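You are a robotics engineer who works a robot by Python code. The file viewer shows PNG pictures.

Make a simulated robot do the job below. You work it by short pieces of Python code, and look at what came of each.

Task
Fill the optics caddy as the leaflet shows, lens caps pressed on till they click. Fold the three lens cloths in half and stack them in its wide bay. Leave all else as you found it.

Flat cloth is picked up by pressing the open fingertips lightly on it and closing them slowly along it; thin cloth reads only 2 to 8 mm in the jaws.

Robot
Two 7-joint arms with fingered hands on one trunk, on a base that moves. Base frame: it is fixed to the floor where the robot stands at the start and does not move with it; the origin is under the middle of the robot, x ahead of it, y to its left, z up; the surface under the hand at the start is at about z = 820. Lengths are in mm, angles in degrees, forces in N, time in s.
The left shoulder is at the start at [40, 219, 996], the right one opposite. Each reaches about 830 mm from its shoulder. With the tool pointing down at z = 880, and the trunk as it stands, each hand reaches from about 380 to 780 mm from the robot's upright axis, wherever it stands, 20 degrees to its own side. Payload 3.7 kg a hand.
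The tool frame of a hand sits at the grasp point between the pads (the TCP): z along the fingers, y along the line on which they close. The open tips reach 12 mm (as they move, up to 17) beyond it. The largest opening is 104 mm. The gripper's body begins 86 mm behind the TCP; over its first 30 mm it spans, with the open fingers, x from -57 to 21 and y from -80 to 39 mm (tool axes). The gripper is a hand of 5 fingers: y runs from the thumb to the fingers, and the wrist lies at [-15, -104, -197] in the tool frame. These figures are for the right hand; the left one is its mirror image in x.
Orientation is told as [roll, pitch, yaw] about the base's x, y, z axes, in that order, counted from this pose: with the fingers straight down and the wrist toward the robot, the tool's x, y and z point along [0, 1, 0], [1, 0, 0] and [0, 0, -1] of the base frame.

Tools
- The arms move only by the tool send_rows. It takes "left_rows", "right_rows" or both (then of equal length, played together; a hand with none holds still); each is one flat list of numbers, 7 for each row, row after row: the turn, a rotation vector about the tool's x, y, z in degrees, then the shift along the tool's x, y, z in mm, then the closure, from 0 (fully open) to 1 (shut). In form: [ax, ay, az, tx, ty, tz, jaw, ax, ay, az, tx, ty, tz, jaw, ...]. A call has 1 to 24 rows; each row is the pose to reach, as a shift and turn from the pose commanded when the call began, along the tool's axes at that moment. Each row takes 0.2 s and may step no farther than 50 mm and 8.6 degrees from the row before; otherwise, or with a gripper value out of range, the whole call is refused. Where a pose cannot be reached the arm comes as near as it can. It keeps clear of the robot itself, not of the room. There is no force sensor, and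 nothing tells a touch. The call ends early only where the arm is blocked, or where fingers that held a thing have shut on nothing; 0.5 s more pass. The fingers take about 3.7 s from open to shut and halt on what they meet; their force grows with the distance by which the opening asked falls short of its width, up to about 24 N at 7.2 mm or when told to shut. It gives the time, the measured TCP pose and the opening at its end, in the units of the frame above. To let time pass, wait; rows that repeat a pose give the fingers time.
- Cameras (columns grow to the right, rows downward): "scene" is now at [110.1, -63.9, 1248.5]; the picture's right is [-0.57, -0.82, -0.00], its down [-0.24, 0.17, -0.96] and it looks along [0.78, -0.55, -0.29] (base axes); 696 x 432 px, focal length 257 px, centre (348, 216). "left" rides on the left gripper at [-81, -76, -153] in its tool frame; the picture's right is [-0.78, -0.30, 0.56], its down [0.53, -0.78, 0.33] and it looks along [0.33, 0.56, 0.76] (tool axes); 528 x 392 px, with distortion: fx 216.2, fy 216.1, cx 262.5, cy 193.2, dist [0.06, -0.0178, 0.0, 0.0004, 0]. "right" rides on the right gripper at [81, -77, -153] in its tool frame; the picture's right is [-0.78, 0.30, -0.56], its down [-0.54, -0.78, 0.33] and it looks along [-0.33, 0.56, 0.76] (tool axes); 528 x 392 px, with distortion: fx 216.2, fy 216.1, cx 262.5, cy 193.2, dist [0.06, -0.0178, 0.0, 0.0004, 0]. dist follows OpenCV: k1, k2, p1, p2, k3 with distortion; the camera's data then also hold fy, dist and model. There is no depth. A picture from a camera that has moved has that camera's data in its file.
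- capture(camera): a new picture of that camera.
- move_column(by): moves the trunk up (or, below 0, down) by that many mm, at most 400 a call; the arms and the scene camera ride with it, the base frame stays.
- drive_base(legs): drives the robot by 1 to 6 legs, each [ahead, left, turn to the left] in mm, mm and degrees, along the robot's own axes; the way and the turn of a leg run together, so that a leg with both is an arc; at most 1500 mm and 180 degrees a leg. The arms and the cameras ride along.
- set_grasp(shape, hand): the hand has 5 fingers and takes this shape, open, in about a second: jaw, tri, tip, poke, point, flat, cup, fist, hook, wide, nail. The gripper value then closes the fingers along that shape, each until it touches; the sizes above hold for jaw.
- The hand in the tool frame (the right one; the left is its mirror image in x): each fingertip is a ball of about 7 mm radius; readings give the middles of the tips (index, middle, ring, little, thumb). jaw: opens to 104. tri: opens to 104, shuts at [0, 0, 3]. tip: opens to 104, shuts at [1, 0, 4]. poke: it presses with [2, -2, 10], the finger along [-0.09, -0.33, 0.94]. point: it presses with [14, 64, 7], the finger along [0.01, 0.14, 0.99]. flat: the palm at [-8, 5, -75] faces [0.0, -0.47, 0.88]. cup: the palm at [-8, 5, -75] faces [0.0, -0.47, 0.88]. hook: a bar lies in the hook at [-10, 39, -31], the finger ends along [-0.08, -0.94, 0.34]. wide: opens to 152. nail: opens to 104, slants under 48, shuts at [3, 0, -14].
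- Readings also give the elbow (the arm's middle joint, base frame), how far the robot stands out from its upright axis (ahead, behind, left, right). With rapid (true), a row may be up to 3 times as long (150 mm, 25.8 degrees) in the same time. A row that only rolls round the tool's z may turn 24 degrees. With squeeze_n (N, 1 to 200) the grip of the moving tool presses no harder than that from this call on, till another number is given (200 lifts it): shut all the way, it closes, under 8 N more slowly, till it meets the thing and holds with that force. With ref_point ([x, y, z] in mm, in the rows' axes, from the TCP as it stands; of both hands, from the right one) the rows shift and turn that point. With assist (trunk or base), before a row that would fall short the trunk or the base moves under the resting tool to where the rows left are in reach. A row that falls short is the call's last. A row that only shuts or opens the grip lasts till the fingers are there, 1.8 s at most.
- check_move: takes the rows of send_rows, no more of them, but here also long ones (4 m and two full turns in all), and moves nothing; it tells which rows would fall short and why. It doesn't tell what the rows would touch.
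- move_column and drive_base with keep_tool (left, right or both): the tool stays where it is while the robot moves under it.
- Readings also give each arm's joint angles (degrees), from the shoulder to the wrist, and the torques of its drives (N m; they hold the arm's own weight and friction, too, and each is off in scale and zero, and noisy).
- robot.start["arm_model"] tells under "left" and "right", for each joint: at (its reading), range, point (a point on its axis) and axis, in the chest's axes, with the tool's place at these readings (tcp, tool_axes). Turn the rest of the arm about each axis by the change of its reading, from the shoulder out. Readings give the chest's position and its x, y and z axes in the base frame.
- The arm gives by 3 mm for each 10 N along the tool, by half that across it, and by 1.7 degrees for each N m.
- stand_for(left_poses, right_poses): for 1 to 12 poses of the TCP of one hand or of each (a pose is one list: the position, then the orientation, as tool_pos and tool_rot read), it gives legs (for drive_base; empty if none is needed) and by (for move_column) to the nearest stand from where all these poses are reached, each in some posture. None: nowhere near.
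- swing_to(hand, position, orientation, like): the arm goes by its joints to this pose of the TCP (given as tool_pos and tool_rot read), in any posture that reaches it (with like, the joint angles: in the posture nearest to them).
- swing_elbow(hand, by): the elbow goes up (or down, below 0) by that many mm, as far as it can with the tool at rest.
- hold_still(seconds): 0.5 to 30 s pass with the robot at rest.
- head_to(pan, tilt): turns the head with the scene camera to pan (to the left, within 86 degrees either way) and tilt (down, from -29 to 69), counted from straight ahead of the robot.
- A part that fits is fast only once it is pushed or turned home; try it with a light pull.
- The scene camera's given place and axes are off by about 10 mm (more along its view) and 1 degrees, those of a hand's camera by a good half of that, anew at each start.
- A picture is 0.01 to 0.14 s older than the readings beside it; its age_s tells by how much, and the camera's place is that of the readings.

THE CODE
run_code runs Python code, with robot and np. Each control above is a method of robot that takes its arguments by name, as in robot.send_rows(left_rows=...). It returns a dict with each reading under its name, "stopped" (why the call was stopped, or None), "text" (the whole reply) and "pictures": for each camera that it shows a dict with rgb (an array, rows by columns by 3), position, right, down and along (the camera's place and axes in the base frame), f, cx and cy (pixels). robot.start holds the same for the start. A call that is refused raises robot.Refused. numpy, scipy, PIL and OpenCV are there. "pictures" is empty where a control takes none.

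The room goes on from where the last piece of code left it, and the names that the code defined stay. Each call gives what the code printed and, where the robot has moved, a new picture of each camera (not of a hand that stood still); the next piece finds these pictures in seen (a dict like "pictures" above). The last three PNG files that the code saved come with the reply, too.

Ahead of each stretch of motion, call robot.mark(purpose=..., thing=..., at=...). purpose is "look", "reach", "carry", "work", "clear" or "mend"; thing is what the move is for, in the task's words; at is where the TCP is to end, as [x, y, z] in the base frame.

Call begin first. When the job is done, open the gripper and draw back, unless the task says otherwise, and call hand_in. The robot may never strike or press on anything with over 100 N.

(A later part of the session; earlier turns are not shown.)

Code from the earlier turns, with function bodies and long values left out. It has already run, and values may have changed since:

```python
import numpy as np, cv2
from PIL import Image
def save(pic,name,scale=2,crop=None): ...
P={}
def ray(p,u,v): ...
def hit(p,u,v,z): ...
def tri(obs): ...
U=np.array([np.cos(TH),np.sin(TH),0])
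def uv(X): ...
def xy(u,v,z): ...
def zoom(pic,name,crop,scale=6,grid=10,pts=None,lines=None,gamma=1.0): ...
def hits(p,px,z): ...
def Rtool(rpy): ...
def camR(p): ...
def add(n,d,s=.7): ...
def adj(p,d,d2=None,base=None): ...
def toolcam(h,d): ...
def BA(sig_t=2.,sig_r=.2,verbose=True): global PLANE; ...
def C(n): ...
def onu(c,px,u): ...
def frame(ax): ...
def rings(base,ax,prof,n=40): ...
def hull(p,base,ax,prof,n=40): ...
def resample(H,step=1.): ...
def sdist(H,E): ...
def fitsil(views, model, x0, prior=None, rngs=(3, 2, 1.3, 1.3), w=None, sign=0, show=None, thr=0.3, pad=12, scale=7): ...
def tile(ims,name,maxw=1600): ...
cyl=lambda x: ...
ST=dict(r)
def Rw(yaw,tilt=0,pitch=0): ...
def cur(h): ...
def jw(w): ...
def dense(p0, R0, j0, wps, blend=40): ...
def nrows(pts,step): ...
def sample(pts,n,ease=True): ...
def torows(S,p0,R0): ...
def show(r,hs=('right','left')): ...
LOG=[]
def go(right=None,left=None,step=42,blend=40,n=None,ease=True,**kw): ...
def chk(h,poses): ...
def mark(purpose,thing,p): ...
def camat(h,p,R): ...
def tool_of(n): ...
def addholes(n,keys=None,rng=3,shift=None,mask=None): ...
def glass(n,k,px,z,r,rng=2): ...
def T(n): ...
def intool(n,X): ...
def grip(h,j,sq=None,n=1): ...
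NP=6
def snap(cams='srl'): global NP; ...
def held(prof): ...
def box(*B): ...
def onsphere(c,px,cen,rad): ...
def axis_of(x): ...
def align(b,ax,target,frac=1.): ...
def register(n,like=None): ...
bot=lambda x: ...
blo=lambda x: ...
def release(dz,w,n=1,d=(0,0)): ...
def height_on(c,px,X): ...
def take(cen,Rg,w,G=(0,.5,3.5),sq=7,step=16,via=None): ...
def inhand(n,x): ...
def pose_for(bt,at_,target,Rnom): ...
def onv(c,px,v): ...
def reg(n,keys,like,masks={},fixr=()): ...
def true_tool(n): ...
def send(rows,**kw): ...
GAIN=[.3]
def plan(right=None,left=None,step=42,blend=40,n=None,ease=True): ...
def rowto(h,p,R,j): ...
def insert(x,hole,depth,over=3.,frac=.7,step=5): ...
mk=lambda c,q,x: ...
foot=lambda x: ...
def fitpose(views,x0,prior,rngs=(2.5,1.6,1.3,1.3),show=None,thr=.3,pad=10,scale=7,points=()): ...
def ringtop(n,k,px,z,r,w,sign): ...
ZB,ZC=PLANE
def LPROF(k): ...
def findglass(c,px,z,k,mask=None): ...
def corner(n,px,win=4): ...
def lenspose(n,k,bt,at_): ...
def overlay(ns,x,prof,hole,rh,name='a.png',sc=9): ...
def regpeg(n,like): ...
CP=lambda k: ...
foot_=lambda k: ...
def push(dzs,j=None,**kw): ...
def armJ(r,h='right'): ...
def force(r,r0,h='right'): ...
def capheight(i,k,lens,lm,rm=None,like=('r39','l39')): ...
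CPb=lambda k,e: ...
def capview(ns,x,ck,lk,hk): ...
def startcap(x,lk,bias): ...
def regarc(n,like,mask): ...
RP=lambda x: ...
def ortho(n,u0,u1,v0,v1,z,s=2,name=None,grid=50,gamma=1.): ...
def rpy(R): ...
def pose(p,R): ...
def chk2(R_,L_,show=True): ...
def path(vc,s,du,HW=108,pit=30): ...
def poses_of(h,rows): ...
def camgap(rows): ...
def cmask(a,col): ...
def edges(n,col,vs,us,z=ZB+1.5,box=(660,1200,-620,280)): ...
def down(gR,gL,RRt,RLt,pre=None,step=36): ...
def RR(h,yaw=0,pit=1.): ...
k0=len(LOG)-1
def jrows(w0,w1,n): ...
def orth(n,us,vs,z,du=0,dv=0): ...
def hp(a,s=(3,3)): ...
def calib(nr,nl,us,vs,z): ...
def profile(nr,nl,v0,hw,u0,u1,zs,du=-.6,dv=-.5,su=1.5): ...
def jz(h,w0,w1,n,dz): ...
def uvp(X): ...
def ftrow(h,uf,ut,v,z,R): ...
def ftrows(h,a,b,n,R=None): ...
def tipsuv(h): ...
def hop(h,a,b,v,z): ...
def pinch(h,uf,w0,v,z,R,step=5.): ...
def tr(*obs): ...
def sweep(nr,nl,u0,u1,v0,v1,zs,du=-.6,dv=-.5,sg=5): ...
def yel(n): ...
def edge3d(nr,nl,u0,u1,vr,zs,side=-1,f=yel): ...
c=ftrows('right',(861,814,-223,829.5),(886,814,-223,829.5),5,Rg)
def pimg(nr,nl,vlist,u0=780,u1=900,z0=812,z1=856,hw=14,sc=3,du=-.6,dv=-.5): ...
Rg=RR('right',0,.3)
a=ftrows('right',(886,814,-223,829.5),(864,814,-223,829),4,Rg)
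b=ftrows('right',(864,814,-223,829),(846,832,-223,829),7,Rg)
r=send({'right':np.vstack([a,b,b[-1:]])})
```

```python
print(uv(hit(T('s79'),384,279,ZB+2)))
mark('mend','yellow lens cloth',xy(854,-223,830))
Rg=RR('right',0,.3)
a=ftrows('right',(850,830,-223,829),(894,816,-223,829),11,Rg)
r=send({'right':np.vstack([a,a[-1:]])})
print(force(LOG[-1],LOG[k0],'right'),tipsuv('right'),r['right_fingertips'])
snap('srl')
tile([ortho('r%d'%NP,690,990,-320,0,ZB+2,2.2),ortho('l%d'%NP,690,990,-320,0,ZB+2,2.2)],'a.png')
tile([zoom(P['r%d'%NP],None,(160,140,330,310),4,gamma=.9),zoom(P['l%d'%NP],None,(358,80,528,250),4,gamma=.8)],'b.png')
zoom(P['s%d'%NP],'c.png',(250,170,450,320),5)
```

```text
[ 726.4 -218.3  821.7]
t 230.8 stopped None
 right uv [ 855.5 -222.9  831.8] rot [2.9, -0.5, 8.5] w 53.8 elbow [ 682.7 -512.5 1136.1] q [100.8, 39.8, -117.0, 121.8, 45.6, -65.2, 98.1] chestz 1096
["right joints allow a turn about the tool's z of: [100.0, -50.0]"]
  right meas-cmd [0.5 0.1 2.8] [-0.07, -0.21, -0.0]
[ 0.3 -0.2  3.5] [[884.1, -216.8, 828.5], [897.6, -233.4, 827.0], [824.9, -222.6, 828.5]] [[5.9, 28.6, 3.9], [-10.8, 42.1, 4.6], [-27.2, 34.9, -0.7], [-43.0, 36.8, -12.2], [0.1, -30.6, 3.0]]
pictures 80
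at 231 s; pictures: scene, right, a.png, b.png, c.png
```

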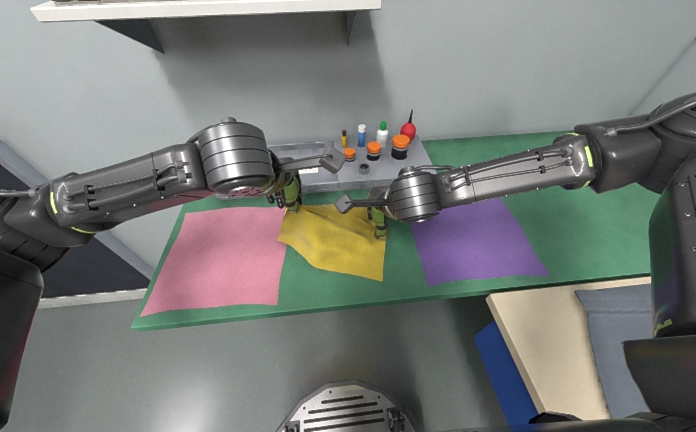

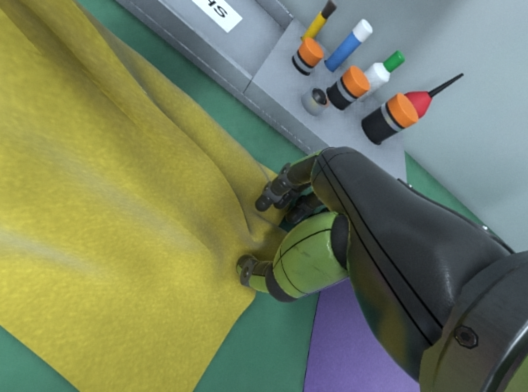

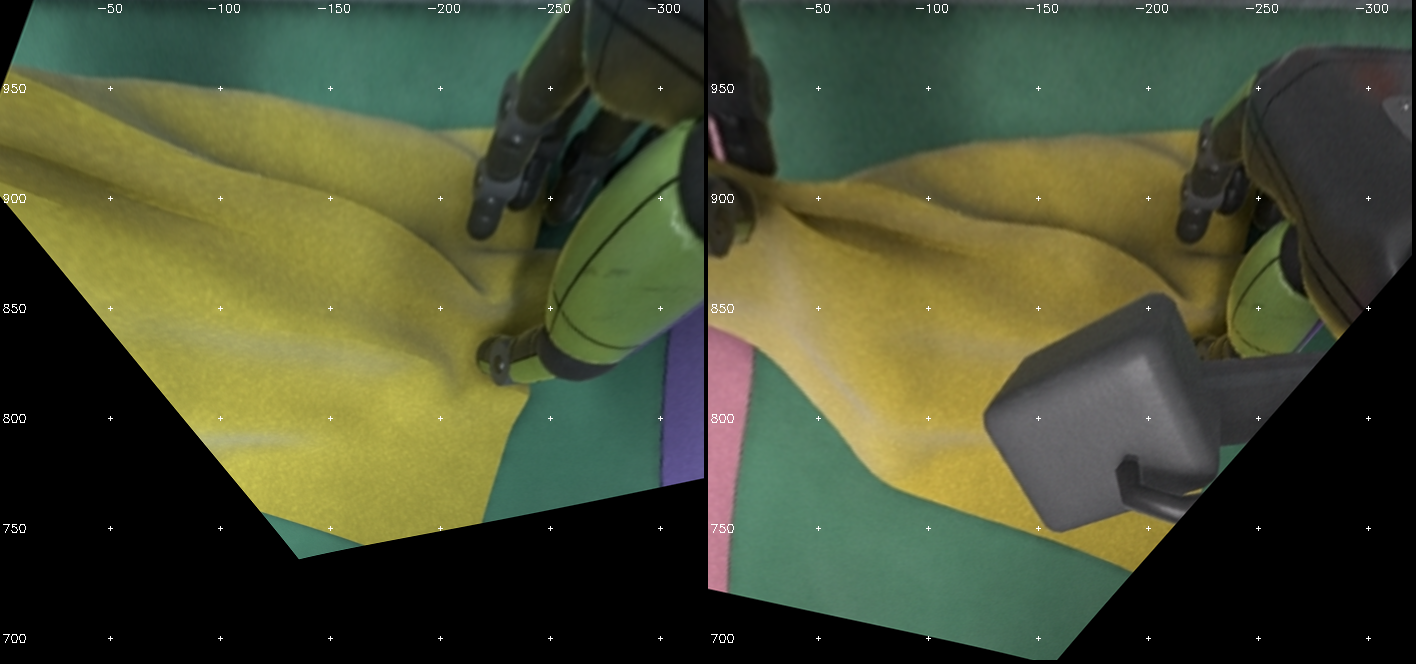

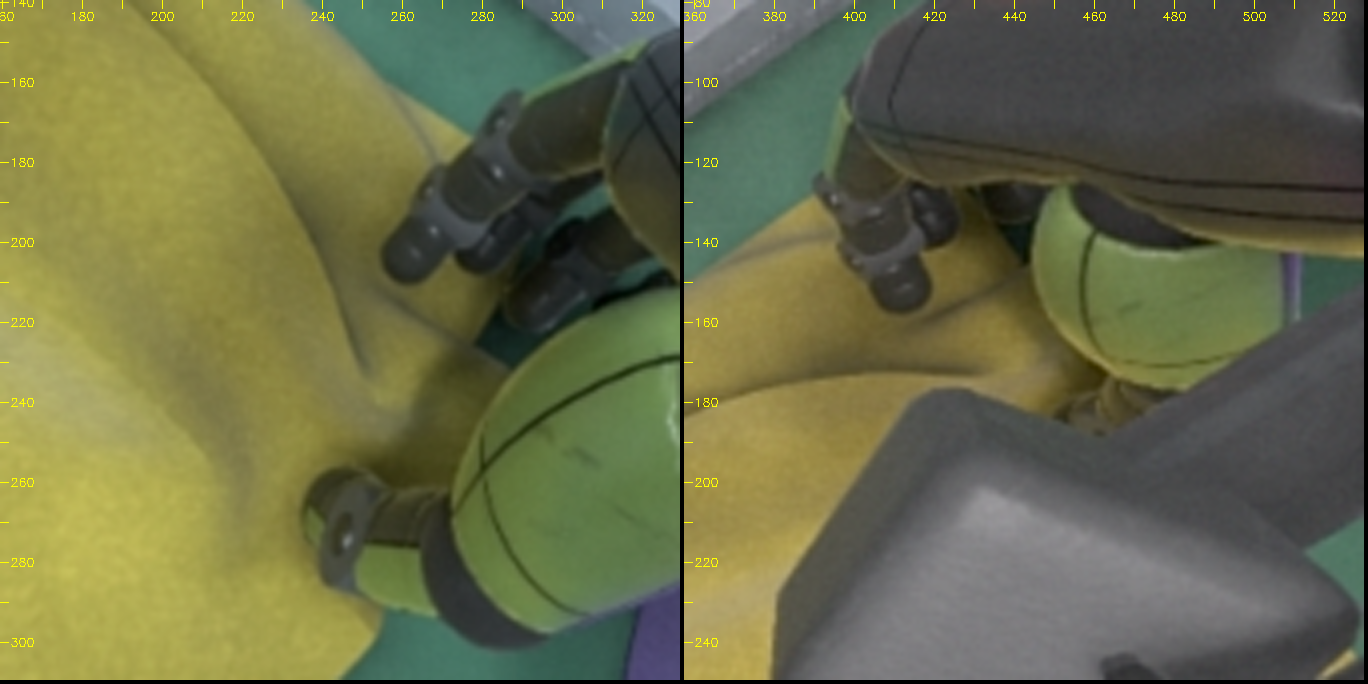

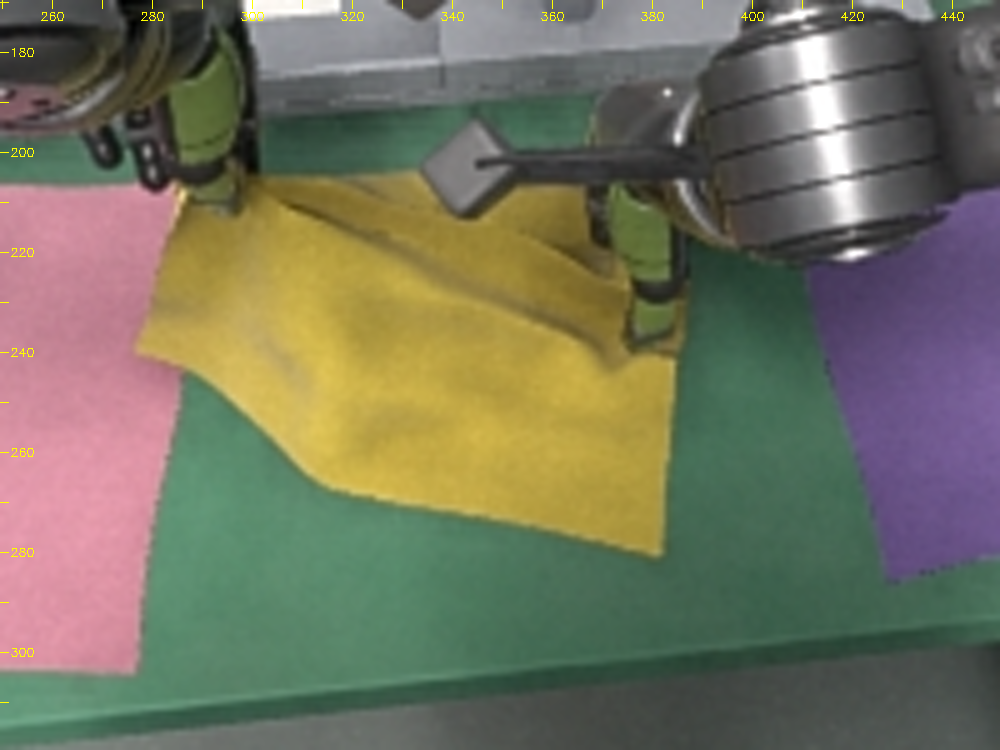

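```python
mark('work','yellow lens cloth',xy(840,-223,830))
Rg=RR('right',0,.8)
seq=[(890,821,836),(888,821,843),(882,821,846),(876,821,846),(870,821,845),(864,822,843),(859,823,840),(855,824,836),(851,825,832),(849,828,830),(848,833,830)]
a=np.array([ftrow('right',f,t,-222,z,Rg) for f,t,z in seq]);a[-1,6]=1
r=send({'right':np.vstack([a,a[-1:]])})
print(force(LOG[-1],LOG[k0],'right'),tipsuv('right'),r['right_fingertips'])
snap('srl')
tile([ortho('r%d'%NP,690,990,-320,0,ZB+2,2.2),ortho('l%d'%NP,690,990,-320,0,ZB+2,2.2)],'a.png')
tile([zoom(P['r%d'%NP],None,(160,140,330,310),4,gamma=.9),zoom(P['l%d'%NP],None,(358,80,528,250),4,gamma=.8)],'b.png')
zoom(P['s%d'%NP],'c.png',(250,170,450,320),5)
```

```text
t 233.8 stopped None
 right uv [ 839.1 -221.3  832.9] rot [3.0, -0.8, 8.6] w 0.0 elbow [ 680.3 -516.2 1132. ] q [100.1, 40.6, -116.3, 125.3, 44.1, -67.7, 100.0] chestz 1096
["right joints allow a turn about the tool's z of: [100.0, -50.0]"]
  right meas-cmd [-1.4  0.7  2.9] [0.0, -0.0, 0.1]
[-1.7  0.7  4. ] [[845.0, -214.4, 828.5], [851.1, -231.7, 827.6], [829.4, -222.0, 829.2]] [[6.6, 5.8, 4.8], [-10.7, 11.9, 4.9], [-26.9, -0.4, 0.6], [-41.8, 2.9, -12.7], [-0.9, -9.8, 3.5]]
pictures 81
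at 234 s; pictures: scene, right, a.png, b.png, c.png
```

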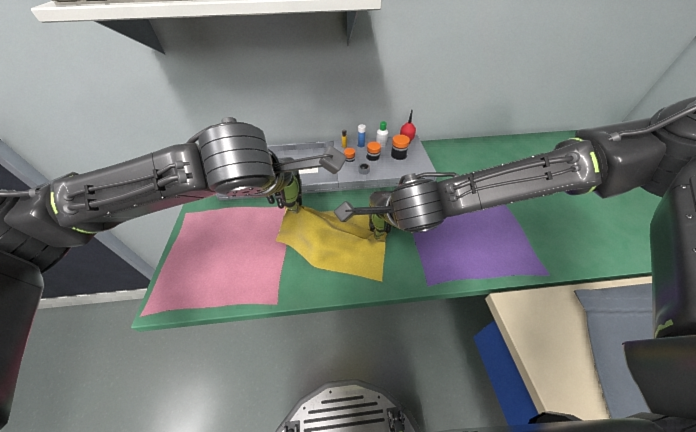

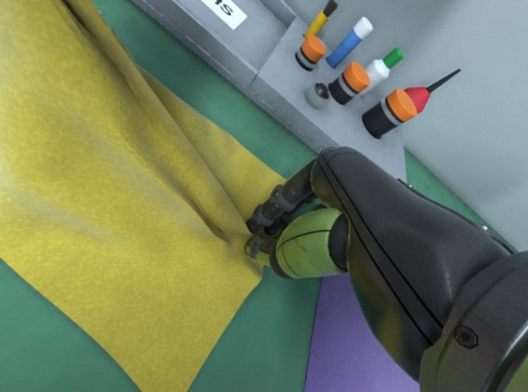

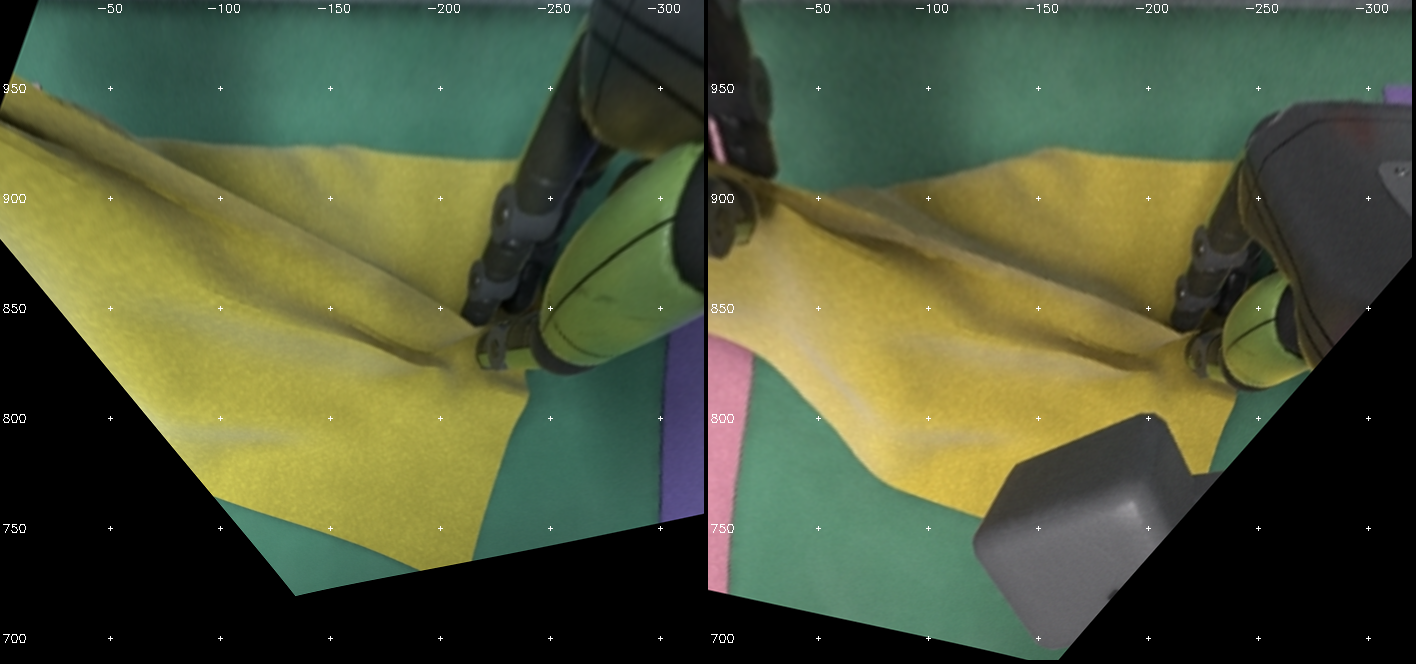

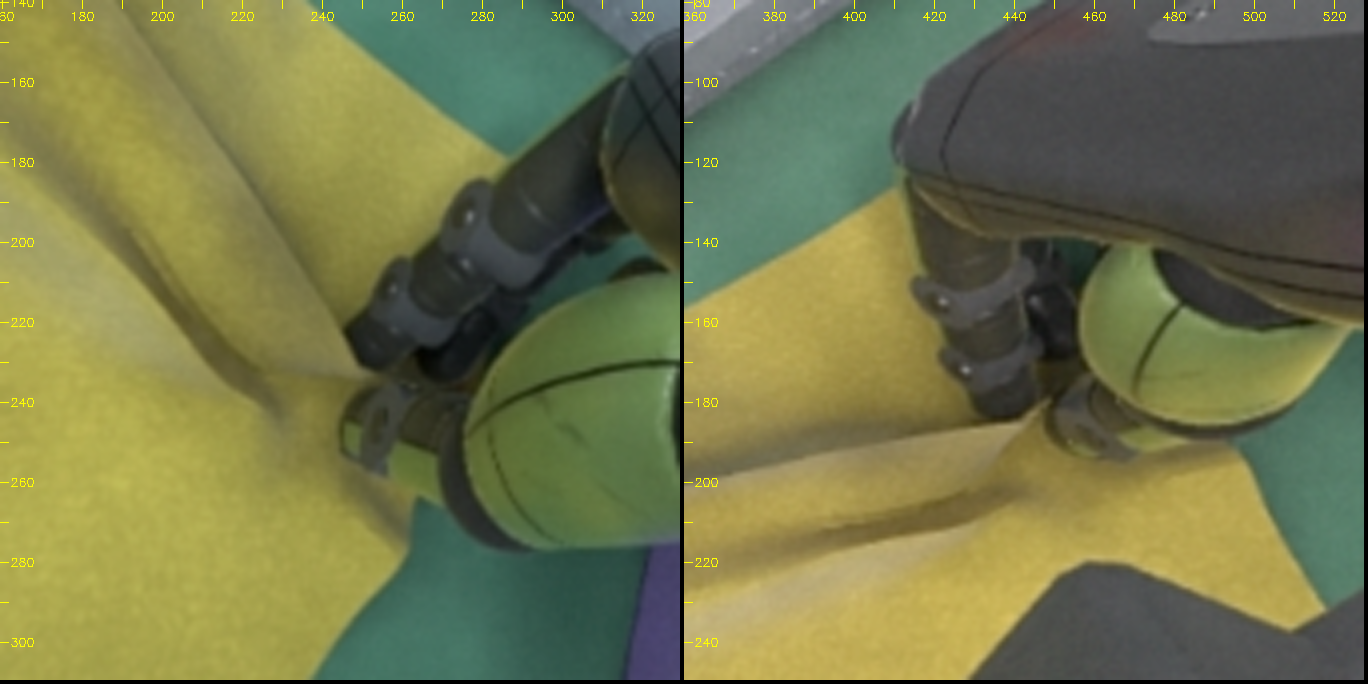

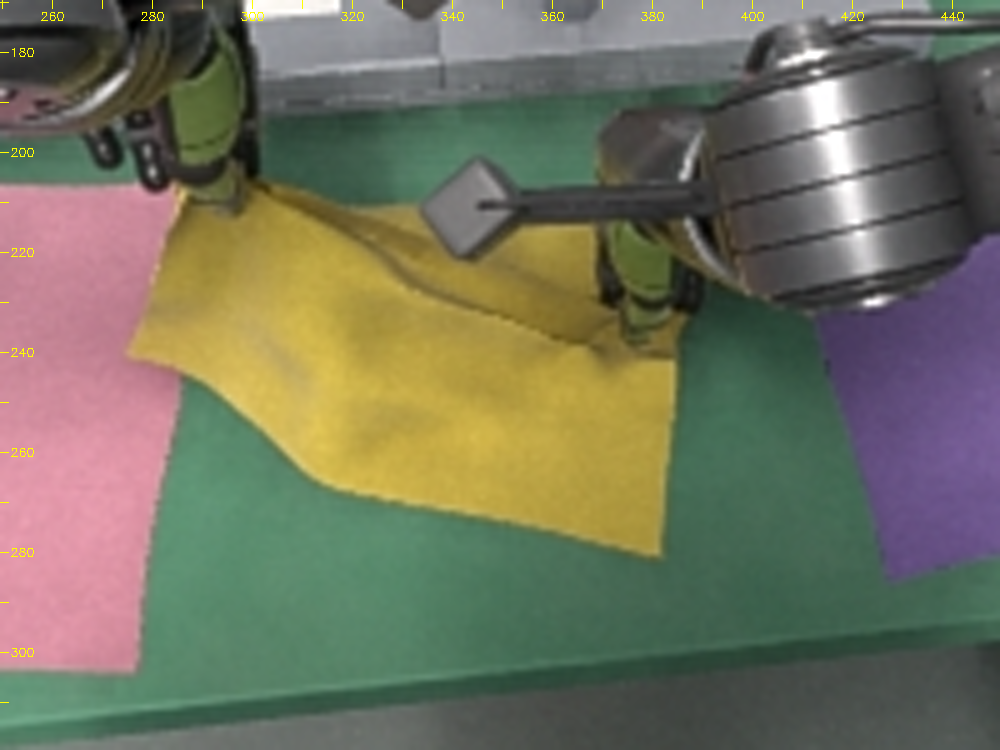

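```python
mark('work','yellow lens cloth',xy(845,-254,955))
GAIN[0]=.3
r=go(right=[(xy(840,-226,845),None,1.),(xy(842,-247,895),None,1.),(xy(845,-253,955),RR('right',0,3),1.)],left=[(xy(845,-57,955),RR('left',0,3),1.)],n=12,blend=25)
print(r['right_fingertips'],r['left_fingertips'])
snap('srl');save(P['r%d'%NP],'a.png',2);save(P['l%d'%NP],'b.png',2);zoom(P['s%d'%NP],'c.png',(250,150,450,300),6)
```

```text
t 236.9 stopped None
 right uv [ 844.6 -252.1  955.5] rot [3.1, -3.0, 8.6] w 0.0 elbow [ 630.6 -550.3 1192. ] q [117.1, 49.1, -110.0, 127.9, 64.3, -70.0, 85.9]
 left uv [844.7 -57.5 954.9] rot [-3.4, -3.0, 8.4] w 8.2 elbow [ 719.1  251.5 1066.1] q [82.5, 29.0, -71.7, 121.7, 51.1, -100.7, 83.3] chestz 1096
["left joints allow a turn about the tool's z of: [240.0, -130.0]", "right joints allow a turn about the tool's z of: [130.0, -230.0]"]
  right meas-cmd [-0.4  0.9  0.5] [0.1, 0.01, 0.11]
  left meas-cmd [-0.3 -0.5 -0.1] [-0.4, -0.06, -0.12]
[[4.7, 5.5, 5.1], [-10.9, 8.5, 2.9], [-27.3, 2.5, 0.0], [-42.4, 4.2, -12.6], [-1.7, -6.7, 3.1]] [[-6.2, 8.9, 3.3], [11.2, 10.0, 2.4], [26.7, 6.6, -0.3], [42.6, 8.2, -13.1], [-1.3, -4.9, 0.9]]
pictures 82
at 237 s; pictures: scene, right, left, a.png, b.png, c.png
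```

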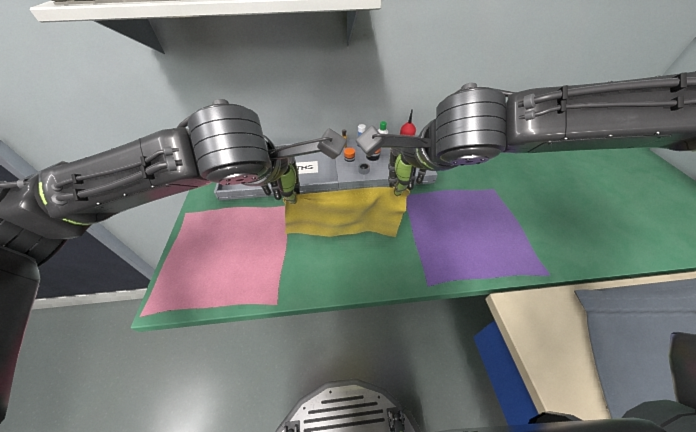

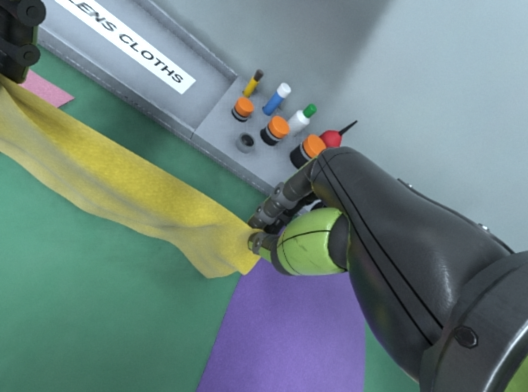

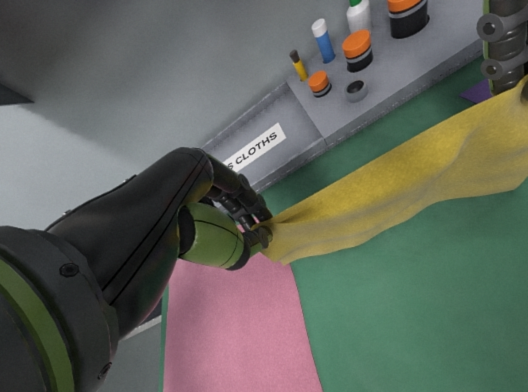

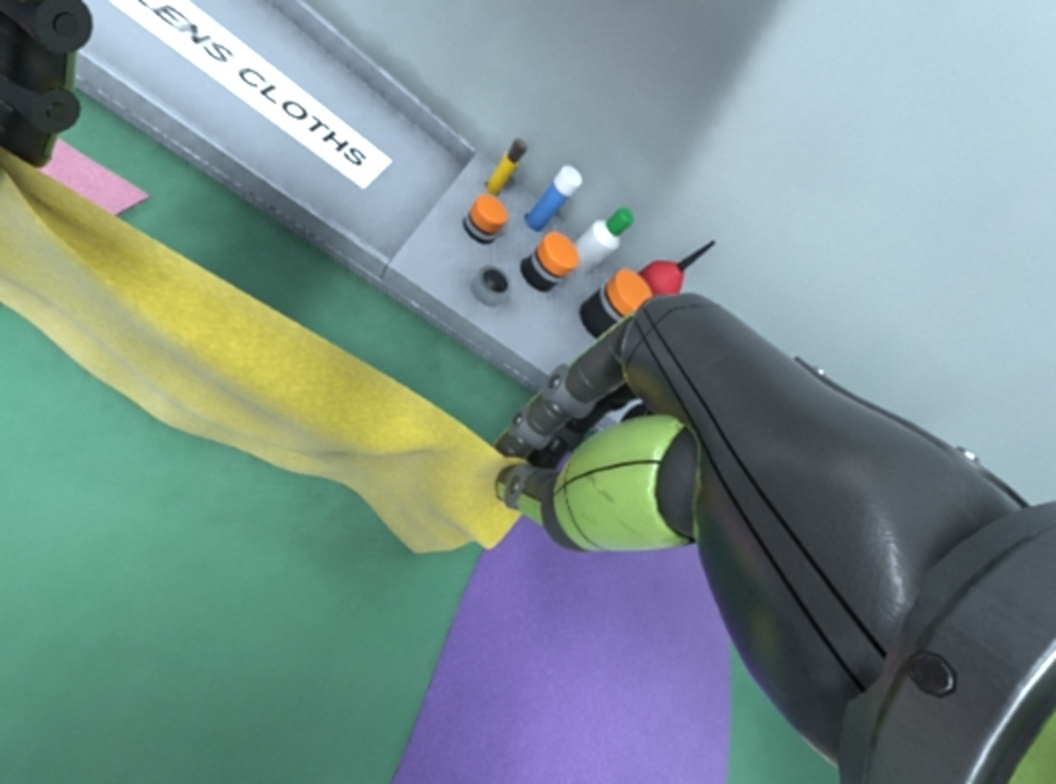

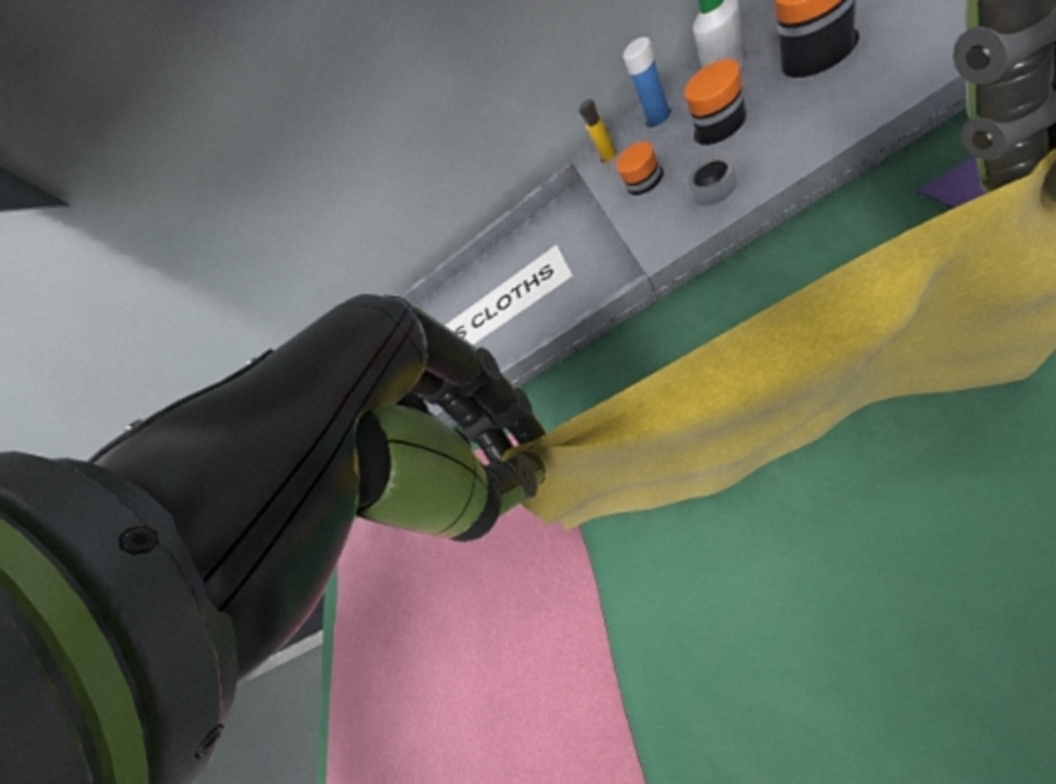

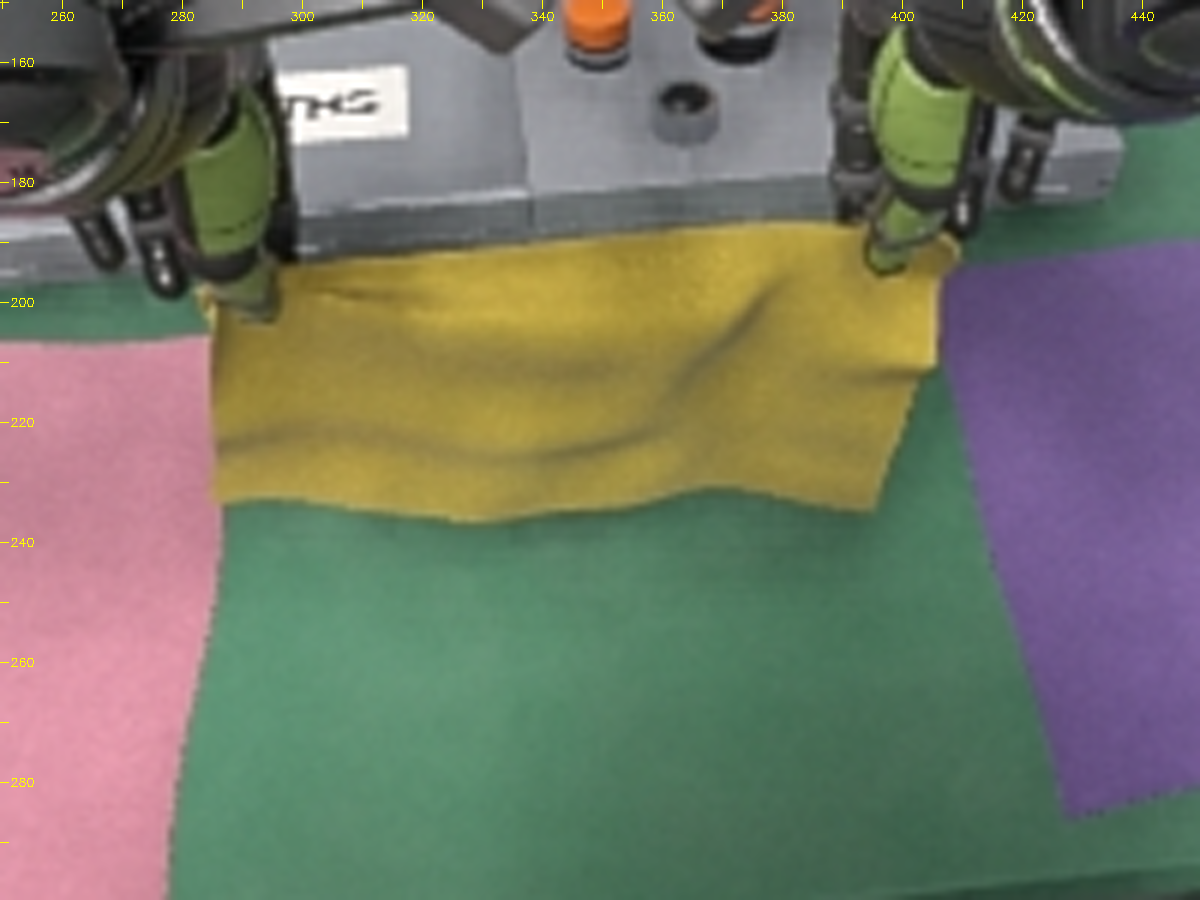

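```python
snap('srl')
for nm,o in(('NR',[('s82',395.5,235),('r82',207.5,276),('l82',512,189)]),('NL',[('s82',285,233.5),('l82',284,264.5)])):
    X,e=tri([(T(n),u,v) for n,u,v in o]);print(nm,uv(X),e)
tile([ortho('s65',970,1210,-200,190,ZC,1.8),ortho('s65',970,1210,-200,190,828,1.8)],'a.png')
tile([ortho('r82',970,1210,-200,190,ZC,1.8),ortho('r82',970,1210,-200,190,828,1.8)],'b.png')
Image.fromarray(pimg('r83','l83',(-130,-160,-190),u0=780,u1=880,z0=812,z1=966,hw=10,sc=2,du=-.6,dv=-.5)).save('c.png')
```

```text
pictures 83
NR [ 825.9 -262.7  825.9] [2.8, 2.1, 2.3]
NL [846.  -22.8 845.8] [0.1, 0.1]
at 239 s; pictures: a.png, b.png, c.png
```

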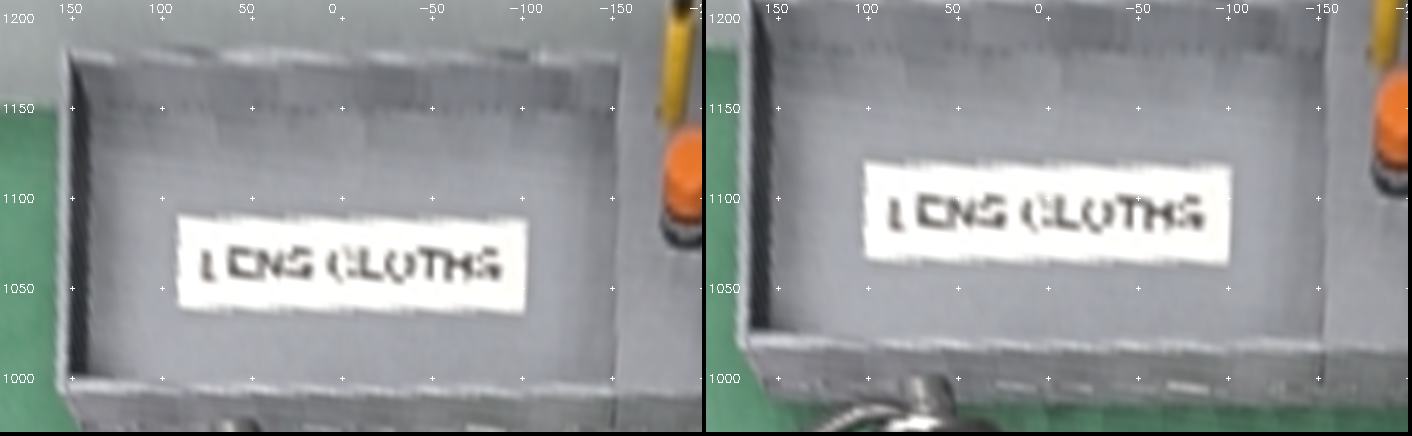

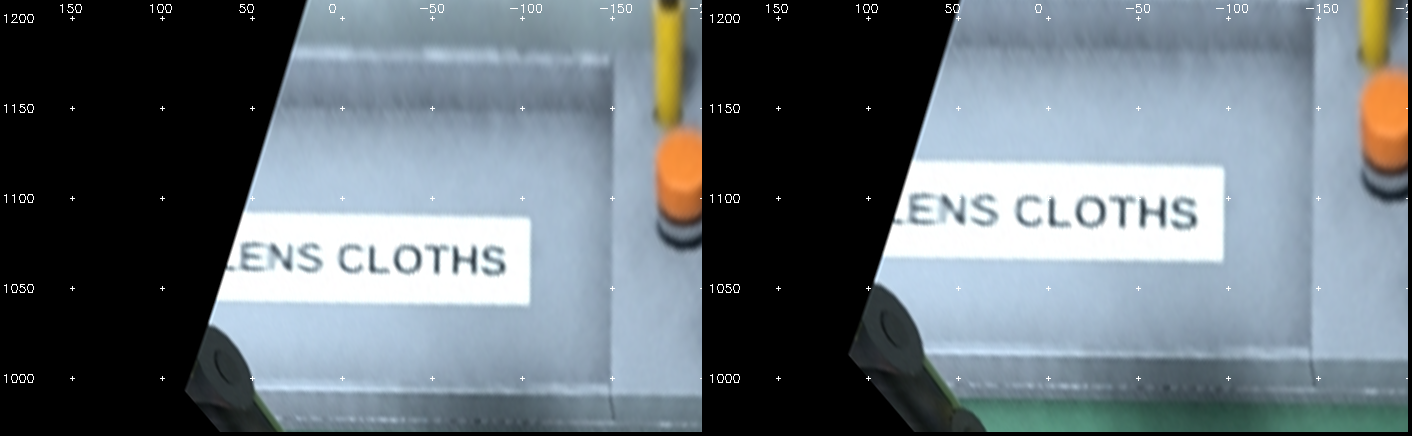

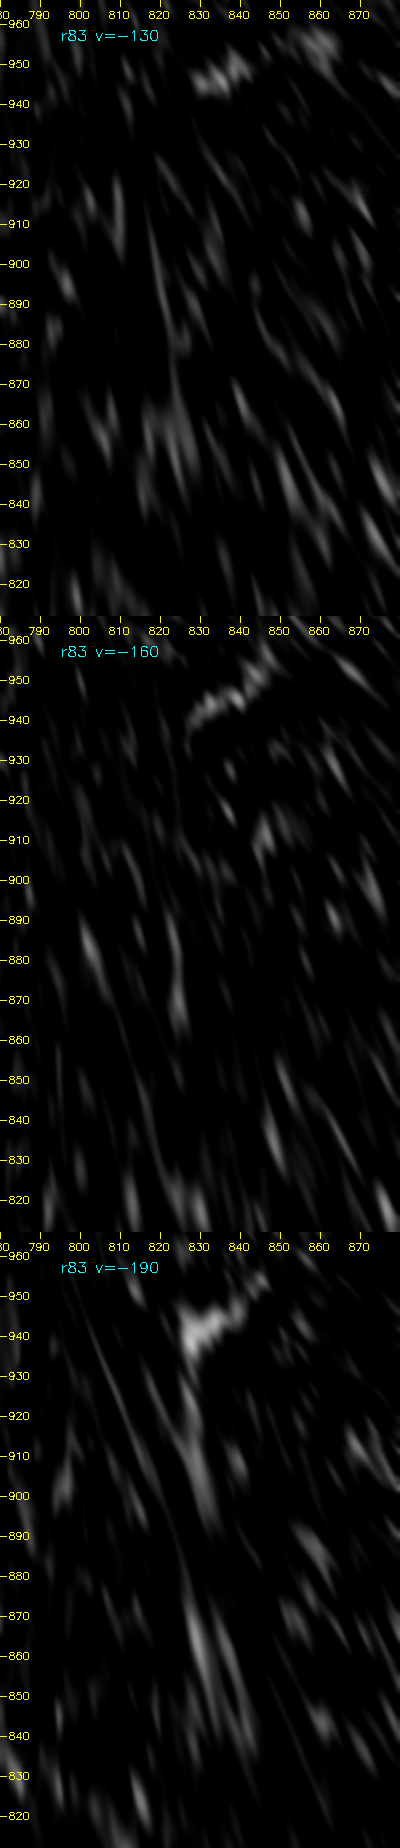

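```python
def two(wps,hw=(-95,101),dzl=None):
    WR=[];WL=[]
    for i,(u,vc,z,pit) in enumerate(wps):
        WR.append((xy(u,vc+hw[0],z),RR('right',0,pit),1.));WL.append((xy(u,vc+hw[1],z+(dzl[i] if dzl else 0)),RR('left',0,pit),1.))
    return WR,WL
WR,WL=two([(900,-60,990,14),(990,0,998,28),(1100,0,990,35),(1157,0,972,35)],dzl=[-5,-12,-16,-18])
rows=plan(right=WR,left=WL,step=30,blend=60);print(len(rows['right']),camgap(rows))
t=robot.check_move(right_rows=rows['right'].ravel().tolist(),left_rows=rows['left'].ravel().tolist())['text'];print(t)
if t.startswith('every row') and min(camgap(rows))>44:
    mark('carry','yellow lens cloth',WR[-1][0])
    r=send(rows)
    snap('srl');save(P['r%d'%NP],'a.png',2);save(P['l%d'%NP],'b.png',2);save(P['s%d'%NP],'c.png',2)
```

```text
16 [50, 51, 51, 51, 51, 51, 52, 52, 52, 52, 52, 53, 53, 53, 53, 53]
every row is in reach
left fingertips at the last pose, as now bent (base frame): [[1139.0, 266.0, 957.0], [1136.0, 284.0, 957.0], [1128.0, 299.0, 956.0], [1121.0, 315.0, 966.0], [1125.0, 270.0, 951.0]]
right fingertips at the last pose, as now bent (base frame): [[1165.0, 83.0, 972.0], [1169.0, 68.0, 975.0], [1165.0, 51.0, 972.0], [1162.0, 35.0, 984.0], [1155.0, 76.0, 967.0]]
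t 242.3 stopped None
 right uv [1157.1  -92.7  972.1] rot [3.0, -34.9, 8.5] w 0.0 elbow [ 747.2 -317.8 1134. ] q [98.1, 2.3, -112.8, 53.8, 32.7, -43.4, 92.6]
 left uv [1155.6  101.6  955.3] rot [-3.2, -35.1, 8.5] w 3.6 elbow [ 701.2  274.3 1034. ] q [75.5, 33.5, -71.2, 70.2, 22.6, -39.0, 58.5] chestz 1096
["left joints allow a turn about the tool's z of: [20.0, -90.0]", "right joints allow a turn about the tool's z of: [40.0, -40.0]"]
  right meas-cmd [0.1 2.3 0.1] [-0.01, 0.1, 0.0]
  left meas-cmd [-1.4  0.6  1.3] [-0.15, -0.12, -0.11]
pictures 84
at 242 s; pictures: scene, right, left, a.png, b.png, c.png
```

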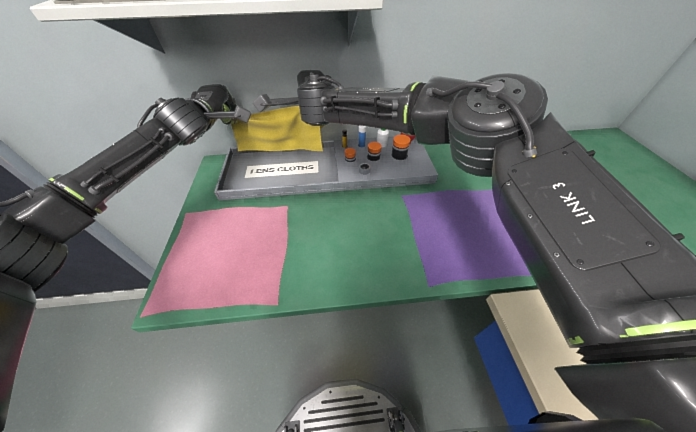

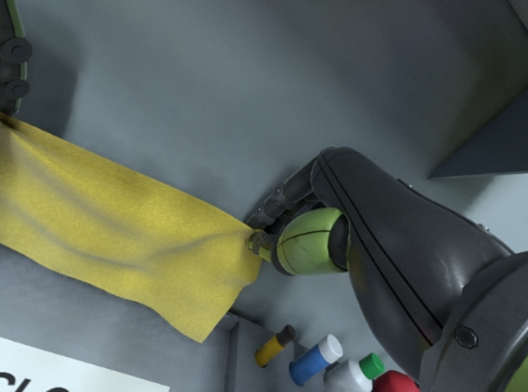

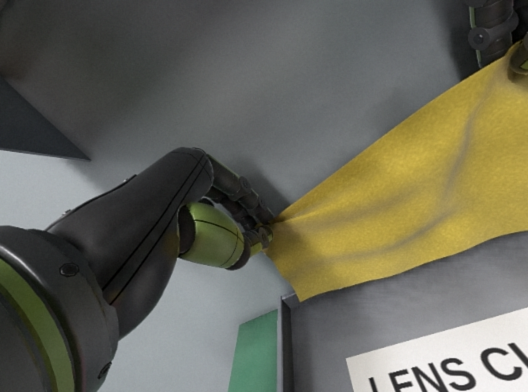

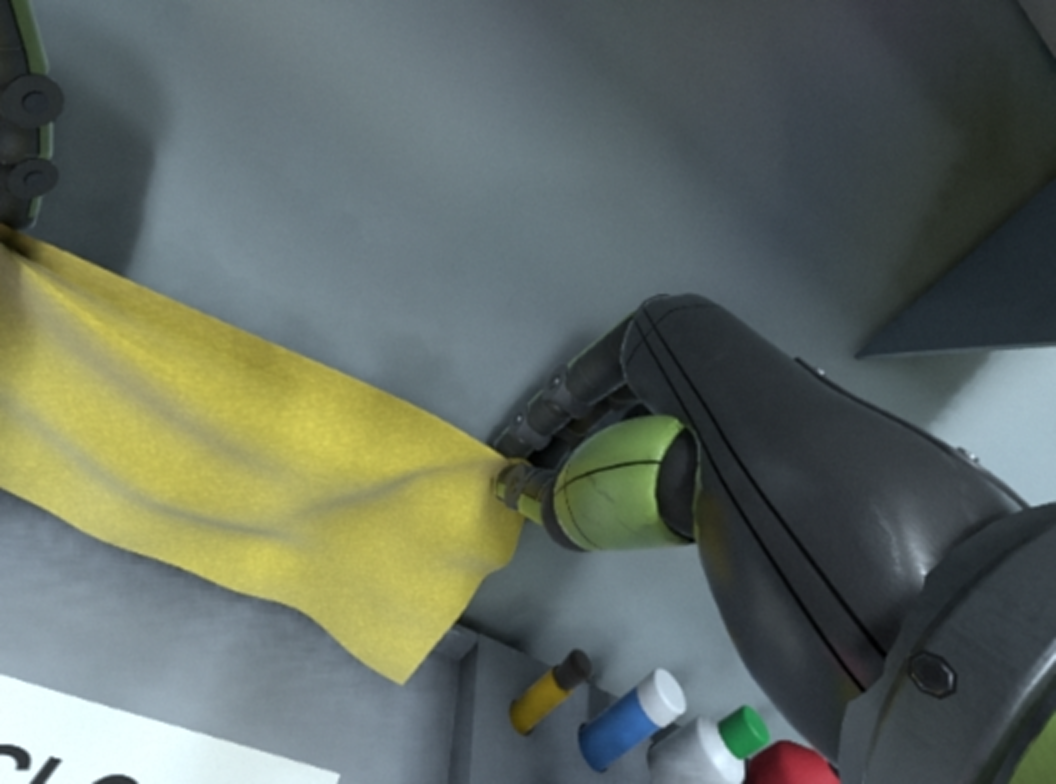

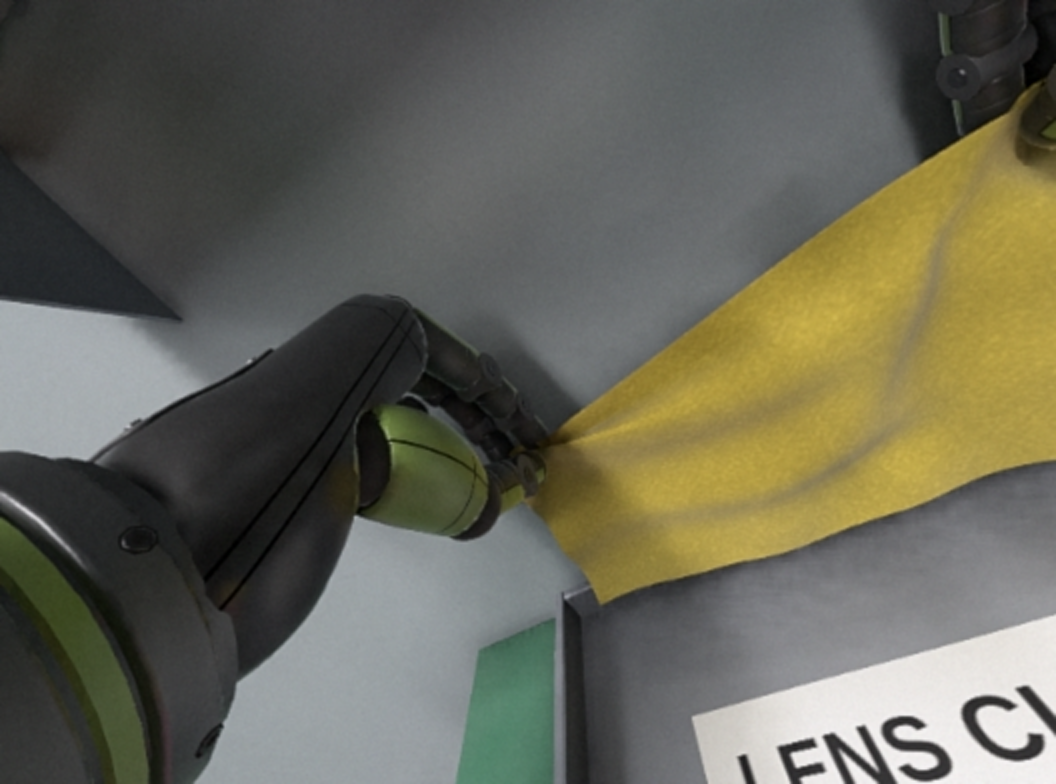

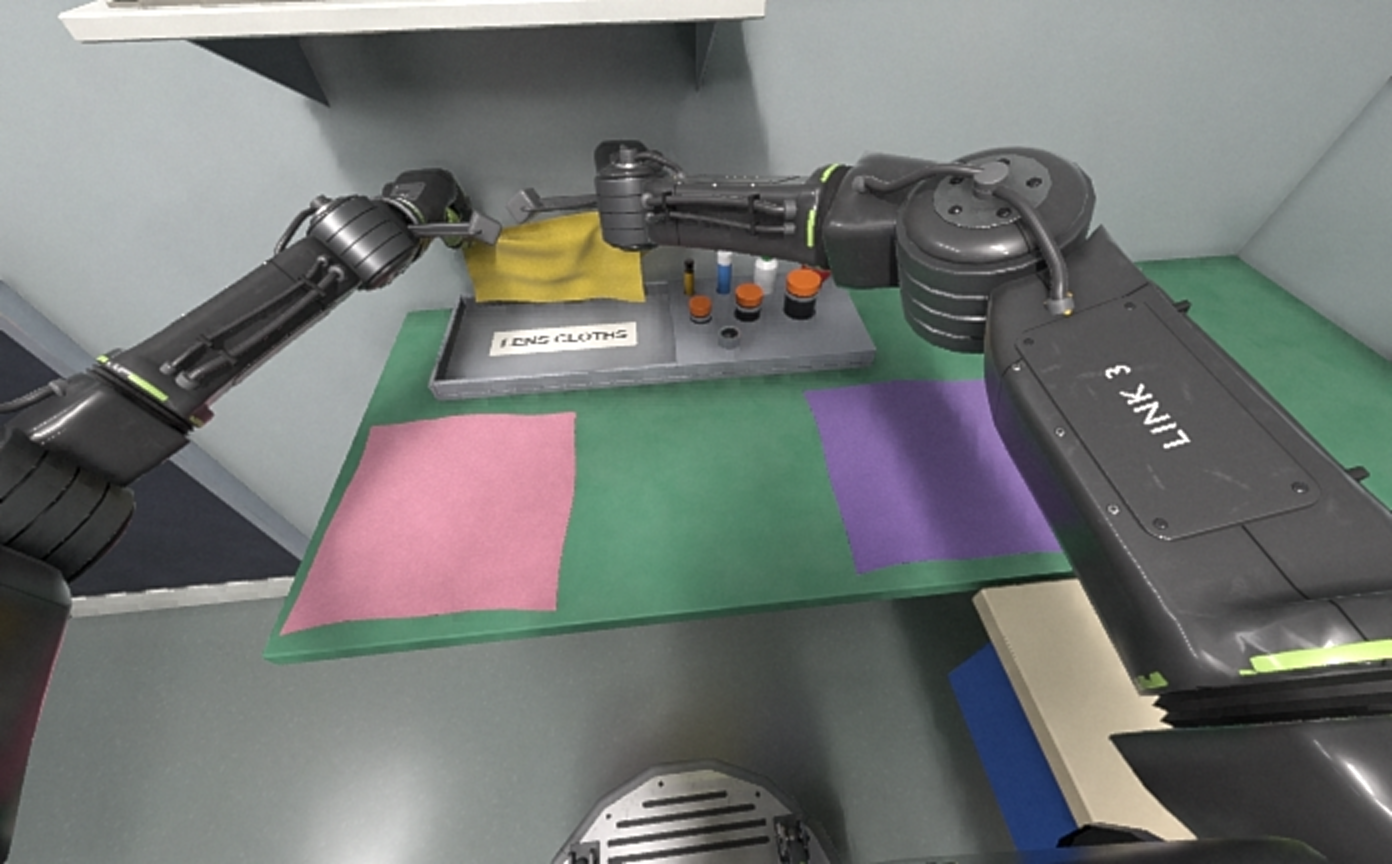

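```python
for nm,o in(('NR',[('s84',322,151),('r84',201,342.5)]),('NL',[('s84',238,150.5),('l84',300.5,302)])):
    X,e=tri([(T(n),u,v) for n,u,v in o]);print(nm,uv(X),e)
for u in(1140,1155,1170):
    for n,a,b in(('r84',201,342.5),('l84',300.5,302)):
        o,d=ray(T(n),a,b);print(n,u,uv(o+d*(u-o@U)/(d@U)))
print(ST['left_fingertips'],ST['right_fingertips'])
```

```text
NR [1144.8 -116.5  840.2] [0.3, 0.3]
NL [1167.   127.2  847.5] [0.2, 0.2]
r84 1140 [1140.  -113.4  848.1]
l84 1140 [1140.   111.1  877.9]
r84 1155 [1155.  -123.5  824.4]
l84 1155 [1155.   119.9  861. ]
r84 1170 [1170.  -133.7  800.6]
l84 1170 [1170.   128.7  844. ]
[[-6.7, 8.9, 3.9], [10.5, 7.8, 3.8], [26.7, 3.0, 0.4], [43.3, 4.3, -12.1], [-1.3, -4.9, 0.9]] [[4.7, 5.5, 5.1], [-10.9, 8.5, 2.9], [-27.3, 2.5, 0.0], [-42.4, 4.2, -12.6], [-1.7, -6.7, 3.1]]
at 242 s; pictures: none, as the robot has not moved
```

```python
def way(h,v,pts): return [(xy(u,v,z),RR(h,0,p),1.) for u,z,p in pts]
WR=way('right',-98,[(1161,960,35),(1150,943,35),(1122,917,32),(1076,884,27),(1031,857,22)])
WL=way('left',98,[(1156,940,35),(1146,926,35),(1120,905,32),(1078,879,27),(1036,857,22)])
rows=plan(right=WR,left=WL,n=13,blend=15);print(len(rows['right']),camgap(rows))
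t=robot.check_move(right_rows=rows['right'].ravel().tolist(),left_rows=rows['left'].ravel().tolist())['text'];print(t[:200])
if t.startswith('every row') and min(camgap(rows))>44:
    mark('carry','yellow lens cloth',WR[-1][0])
    r=send(rows)
    snap('srl');save(P['r%d'%NP],'a.png',2);save(P['l%d'%NP],'b.png',2);zoom(P['s%d'%NP],'c.png',(190,100,390,230),6)
```

```text
13 [54, 53, 53, 52, 52, 51, 51, 51, 50, 50, 50, 50, 50]
every row is in reach
left fingertips at the last pose, as now bent (base frame): [[1021.0, 245.0, 857.0], [1017.0, 262.0, 856.0], [1009.0, 278.0, 857.0], [1004.0, 294.0, 868.0], [1006.0, 249.0, 854.0
t 246.7 stopped None
 right uv [1030.7  -97.   856.7] rot [2.8, -22.0, 8.7] w 0.0 elbow [ 745.3 -370.3 1114. ] q [94.7, 11.6, -114.8, 84.1, 30.7, -59.2, 103.3]
 left uv [1036.1   98.   857.2] rot [-3.3, -22.1, 8.4] w 3.6 elbow [ 652.7  328.  1007. ] q [66.3, 45.5, -74.0, 95.5, 23.7, -52.6, 66.1] chestz 1096
["left joints allow a turn about the tool's z of: [30.0, -150.0]", "right joints allow a turn about the tool's z of: [90.0, -120.0]"]
  right meas-cmd [-0.3  1.  -0.3] [-0.18, -0.03, 0.13]
  left meas-cmd [0.1 0.  0.2] [-0.26, -0.14, -0.21]
pictures 85
at 247 s; pictures: scene, right, left, a.png, b.png, c.png
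```

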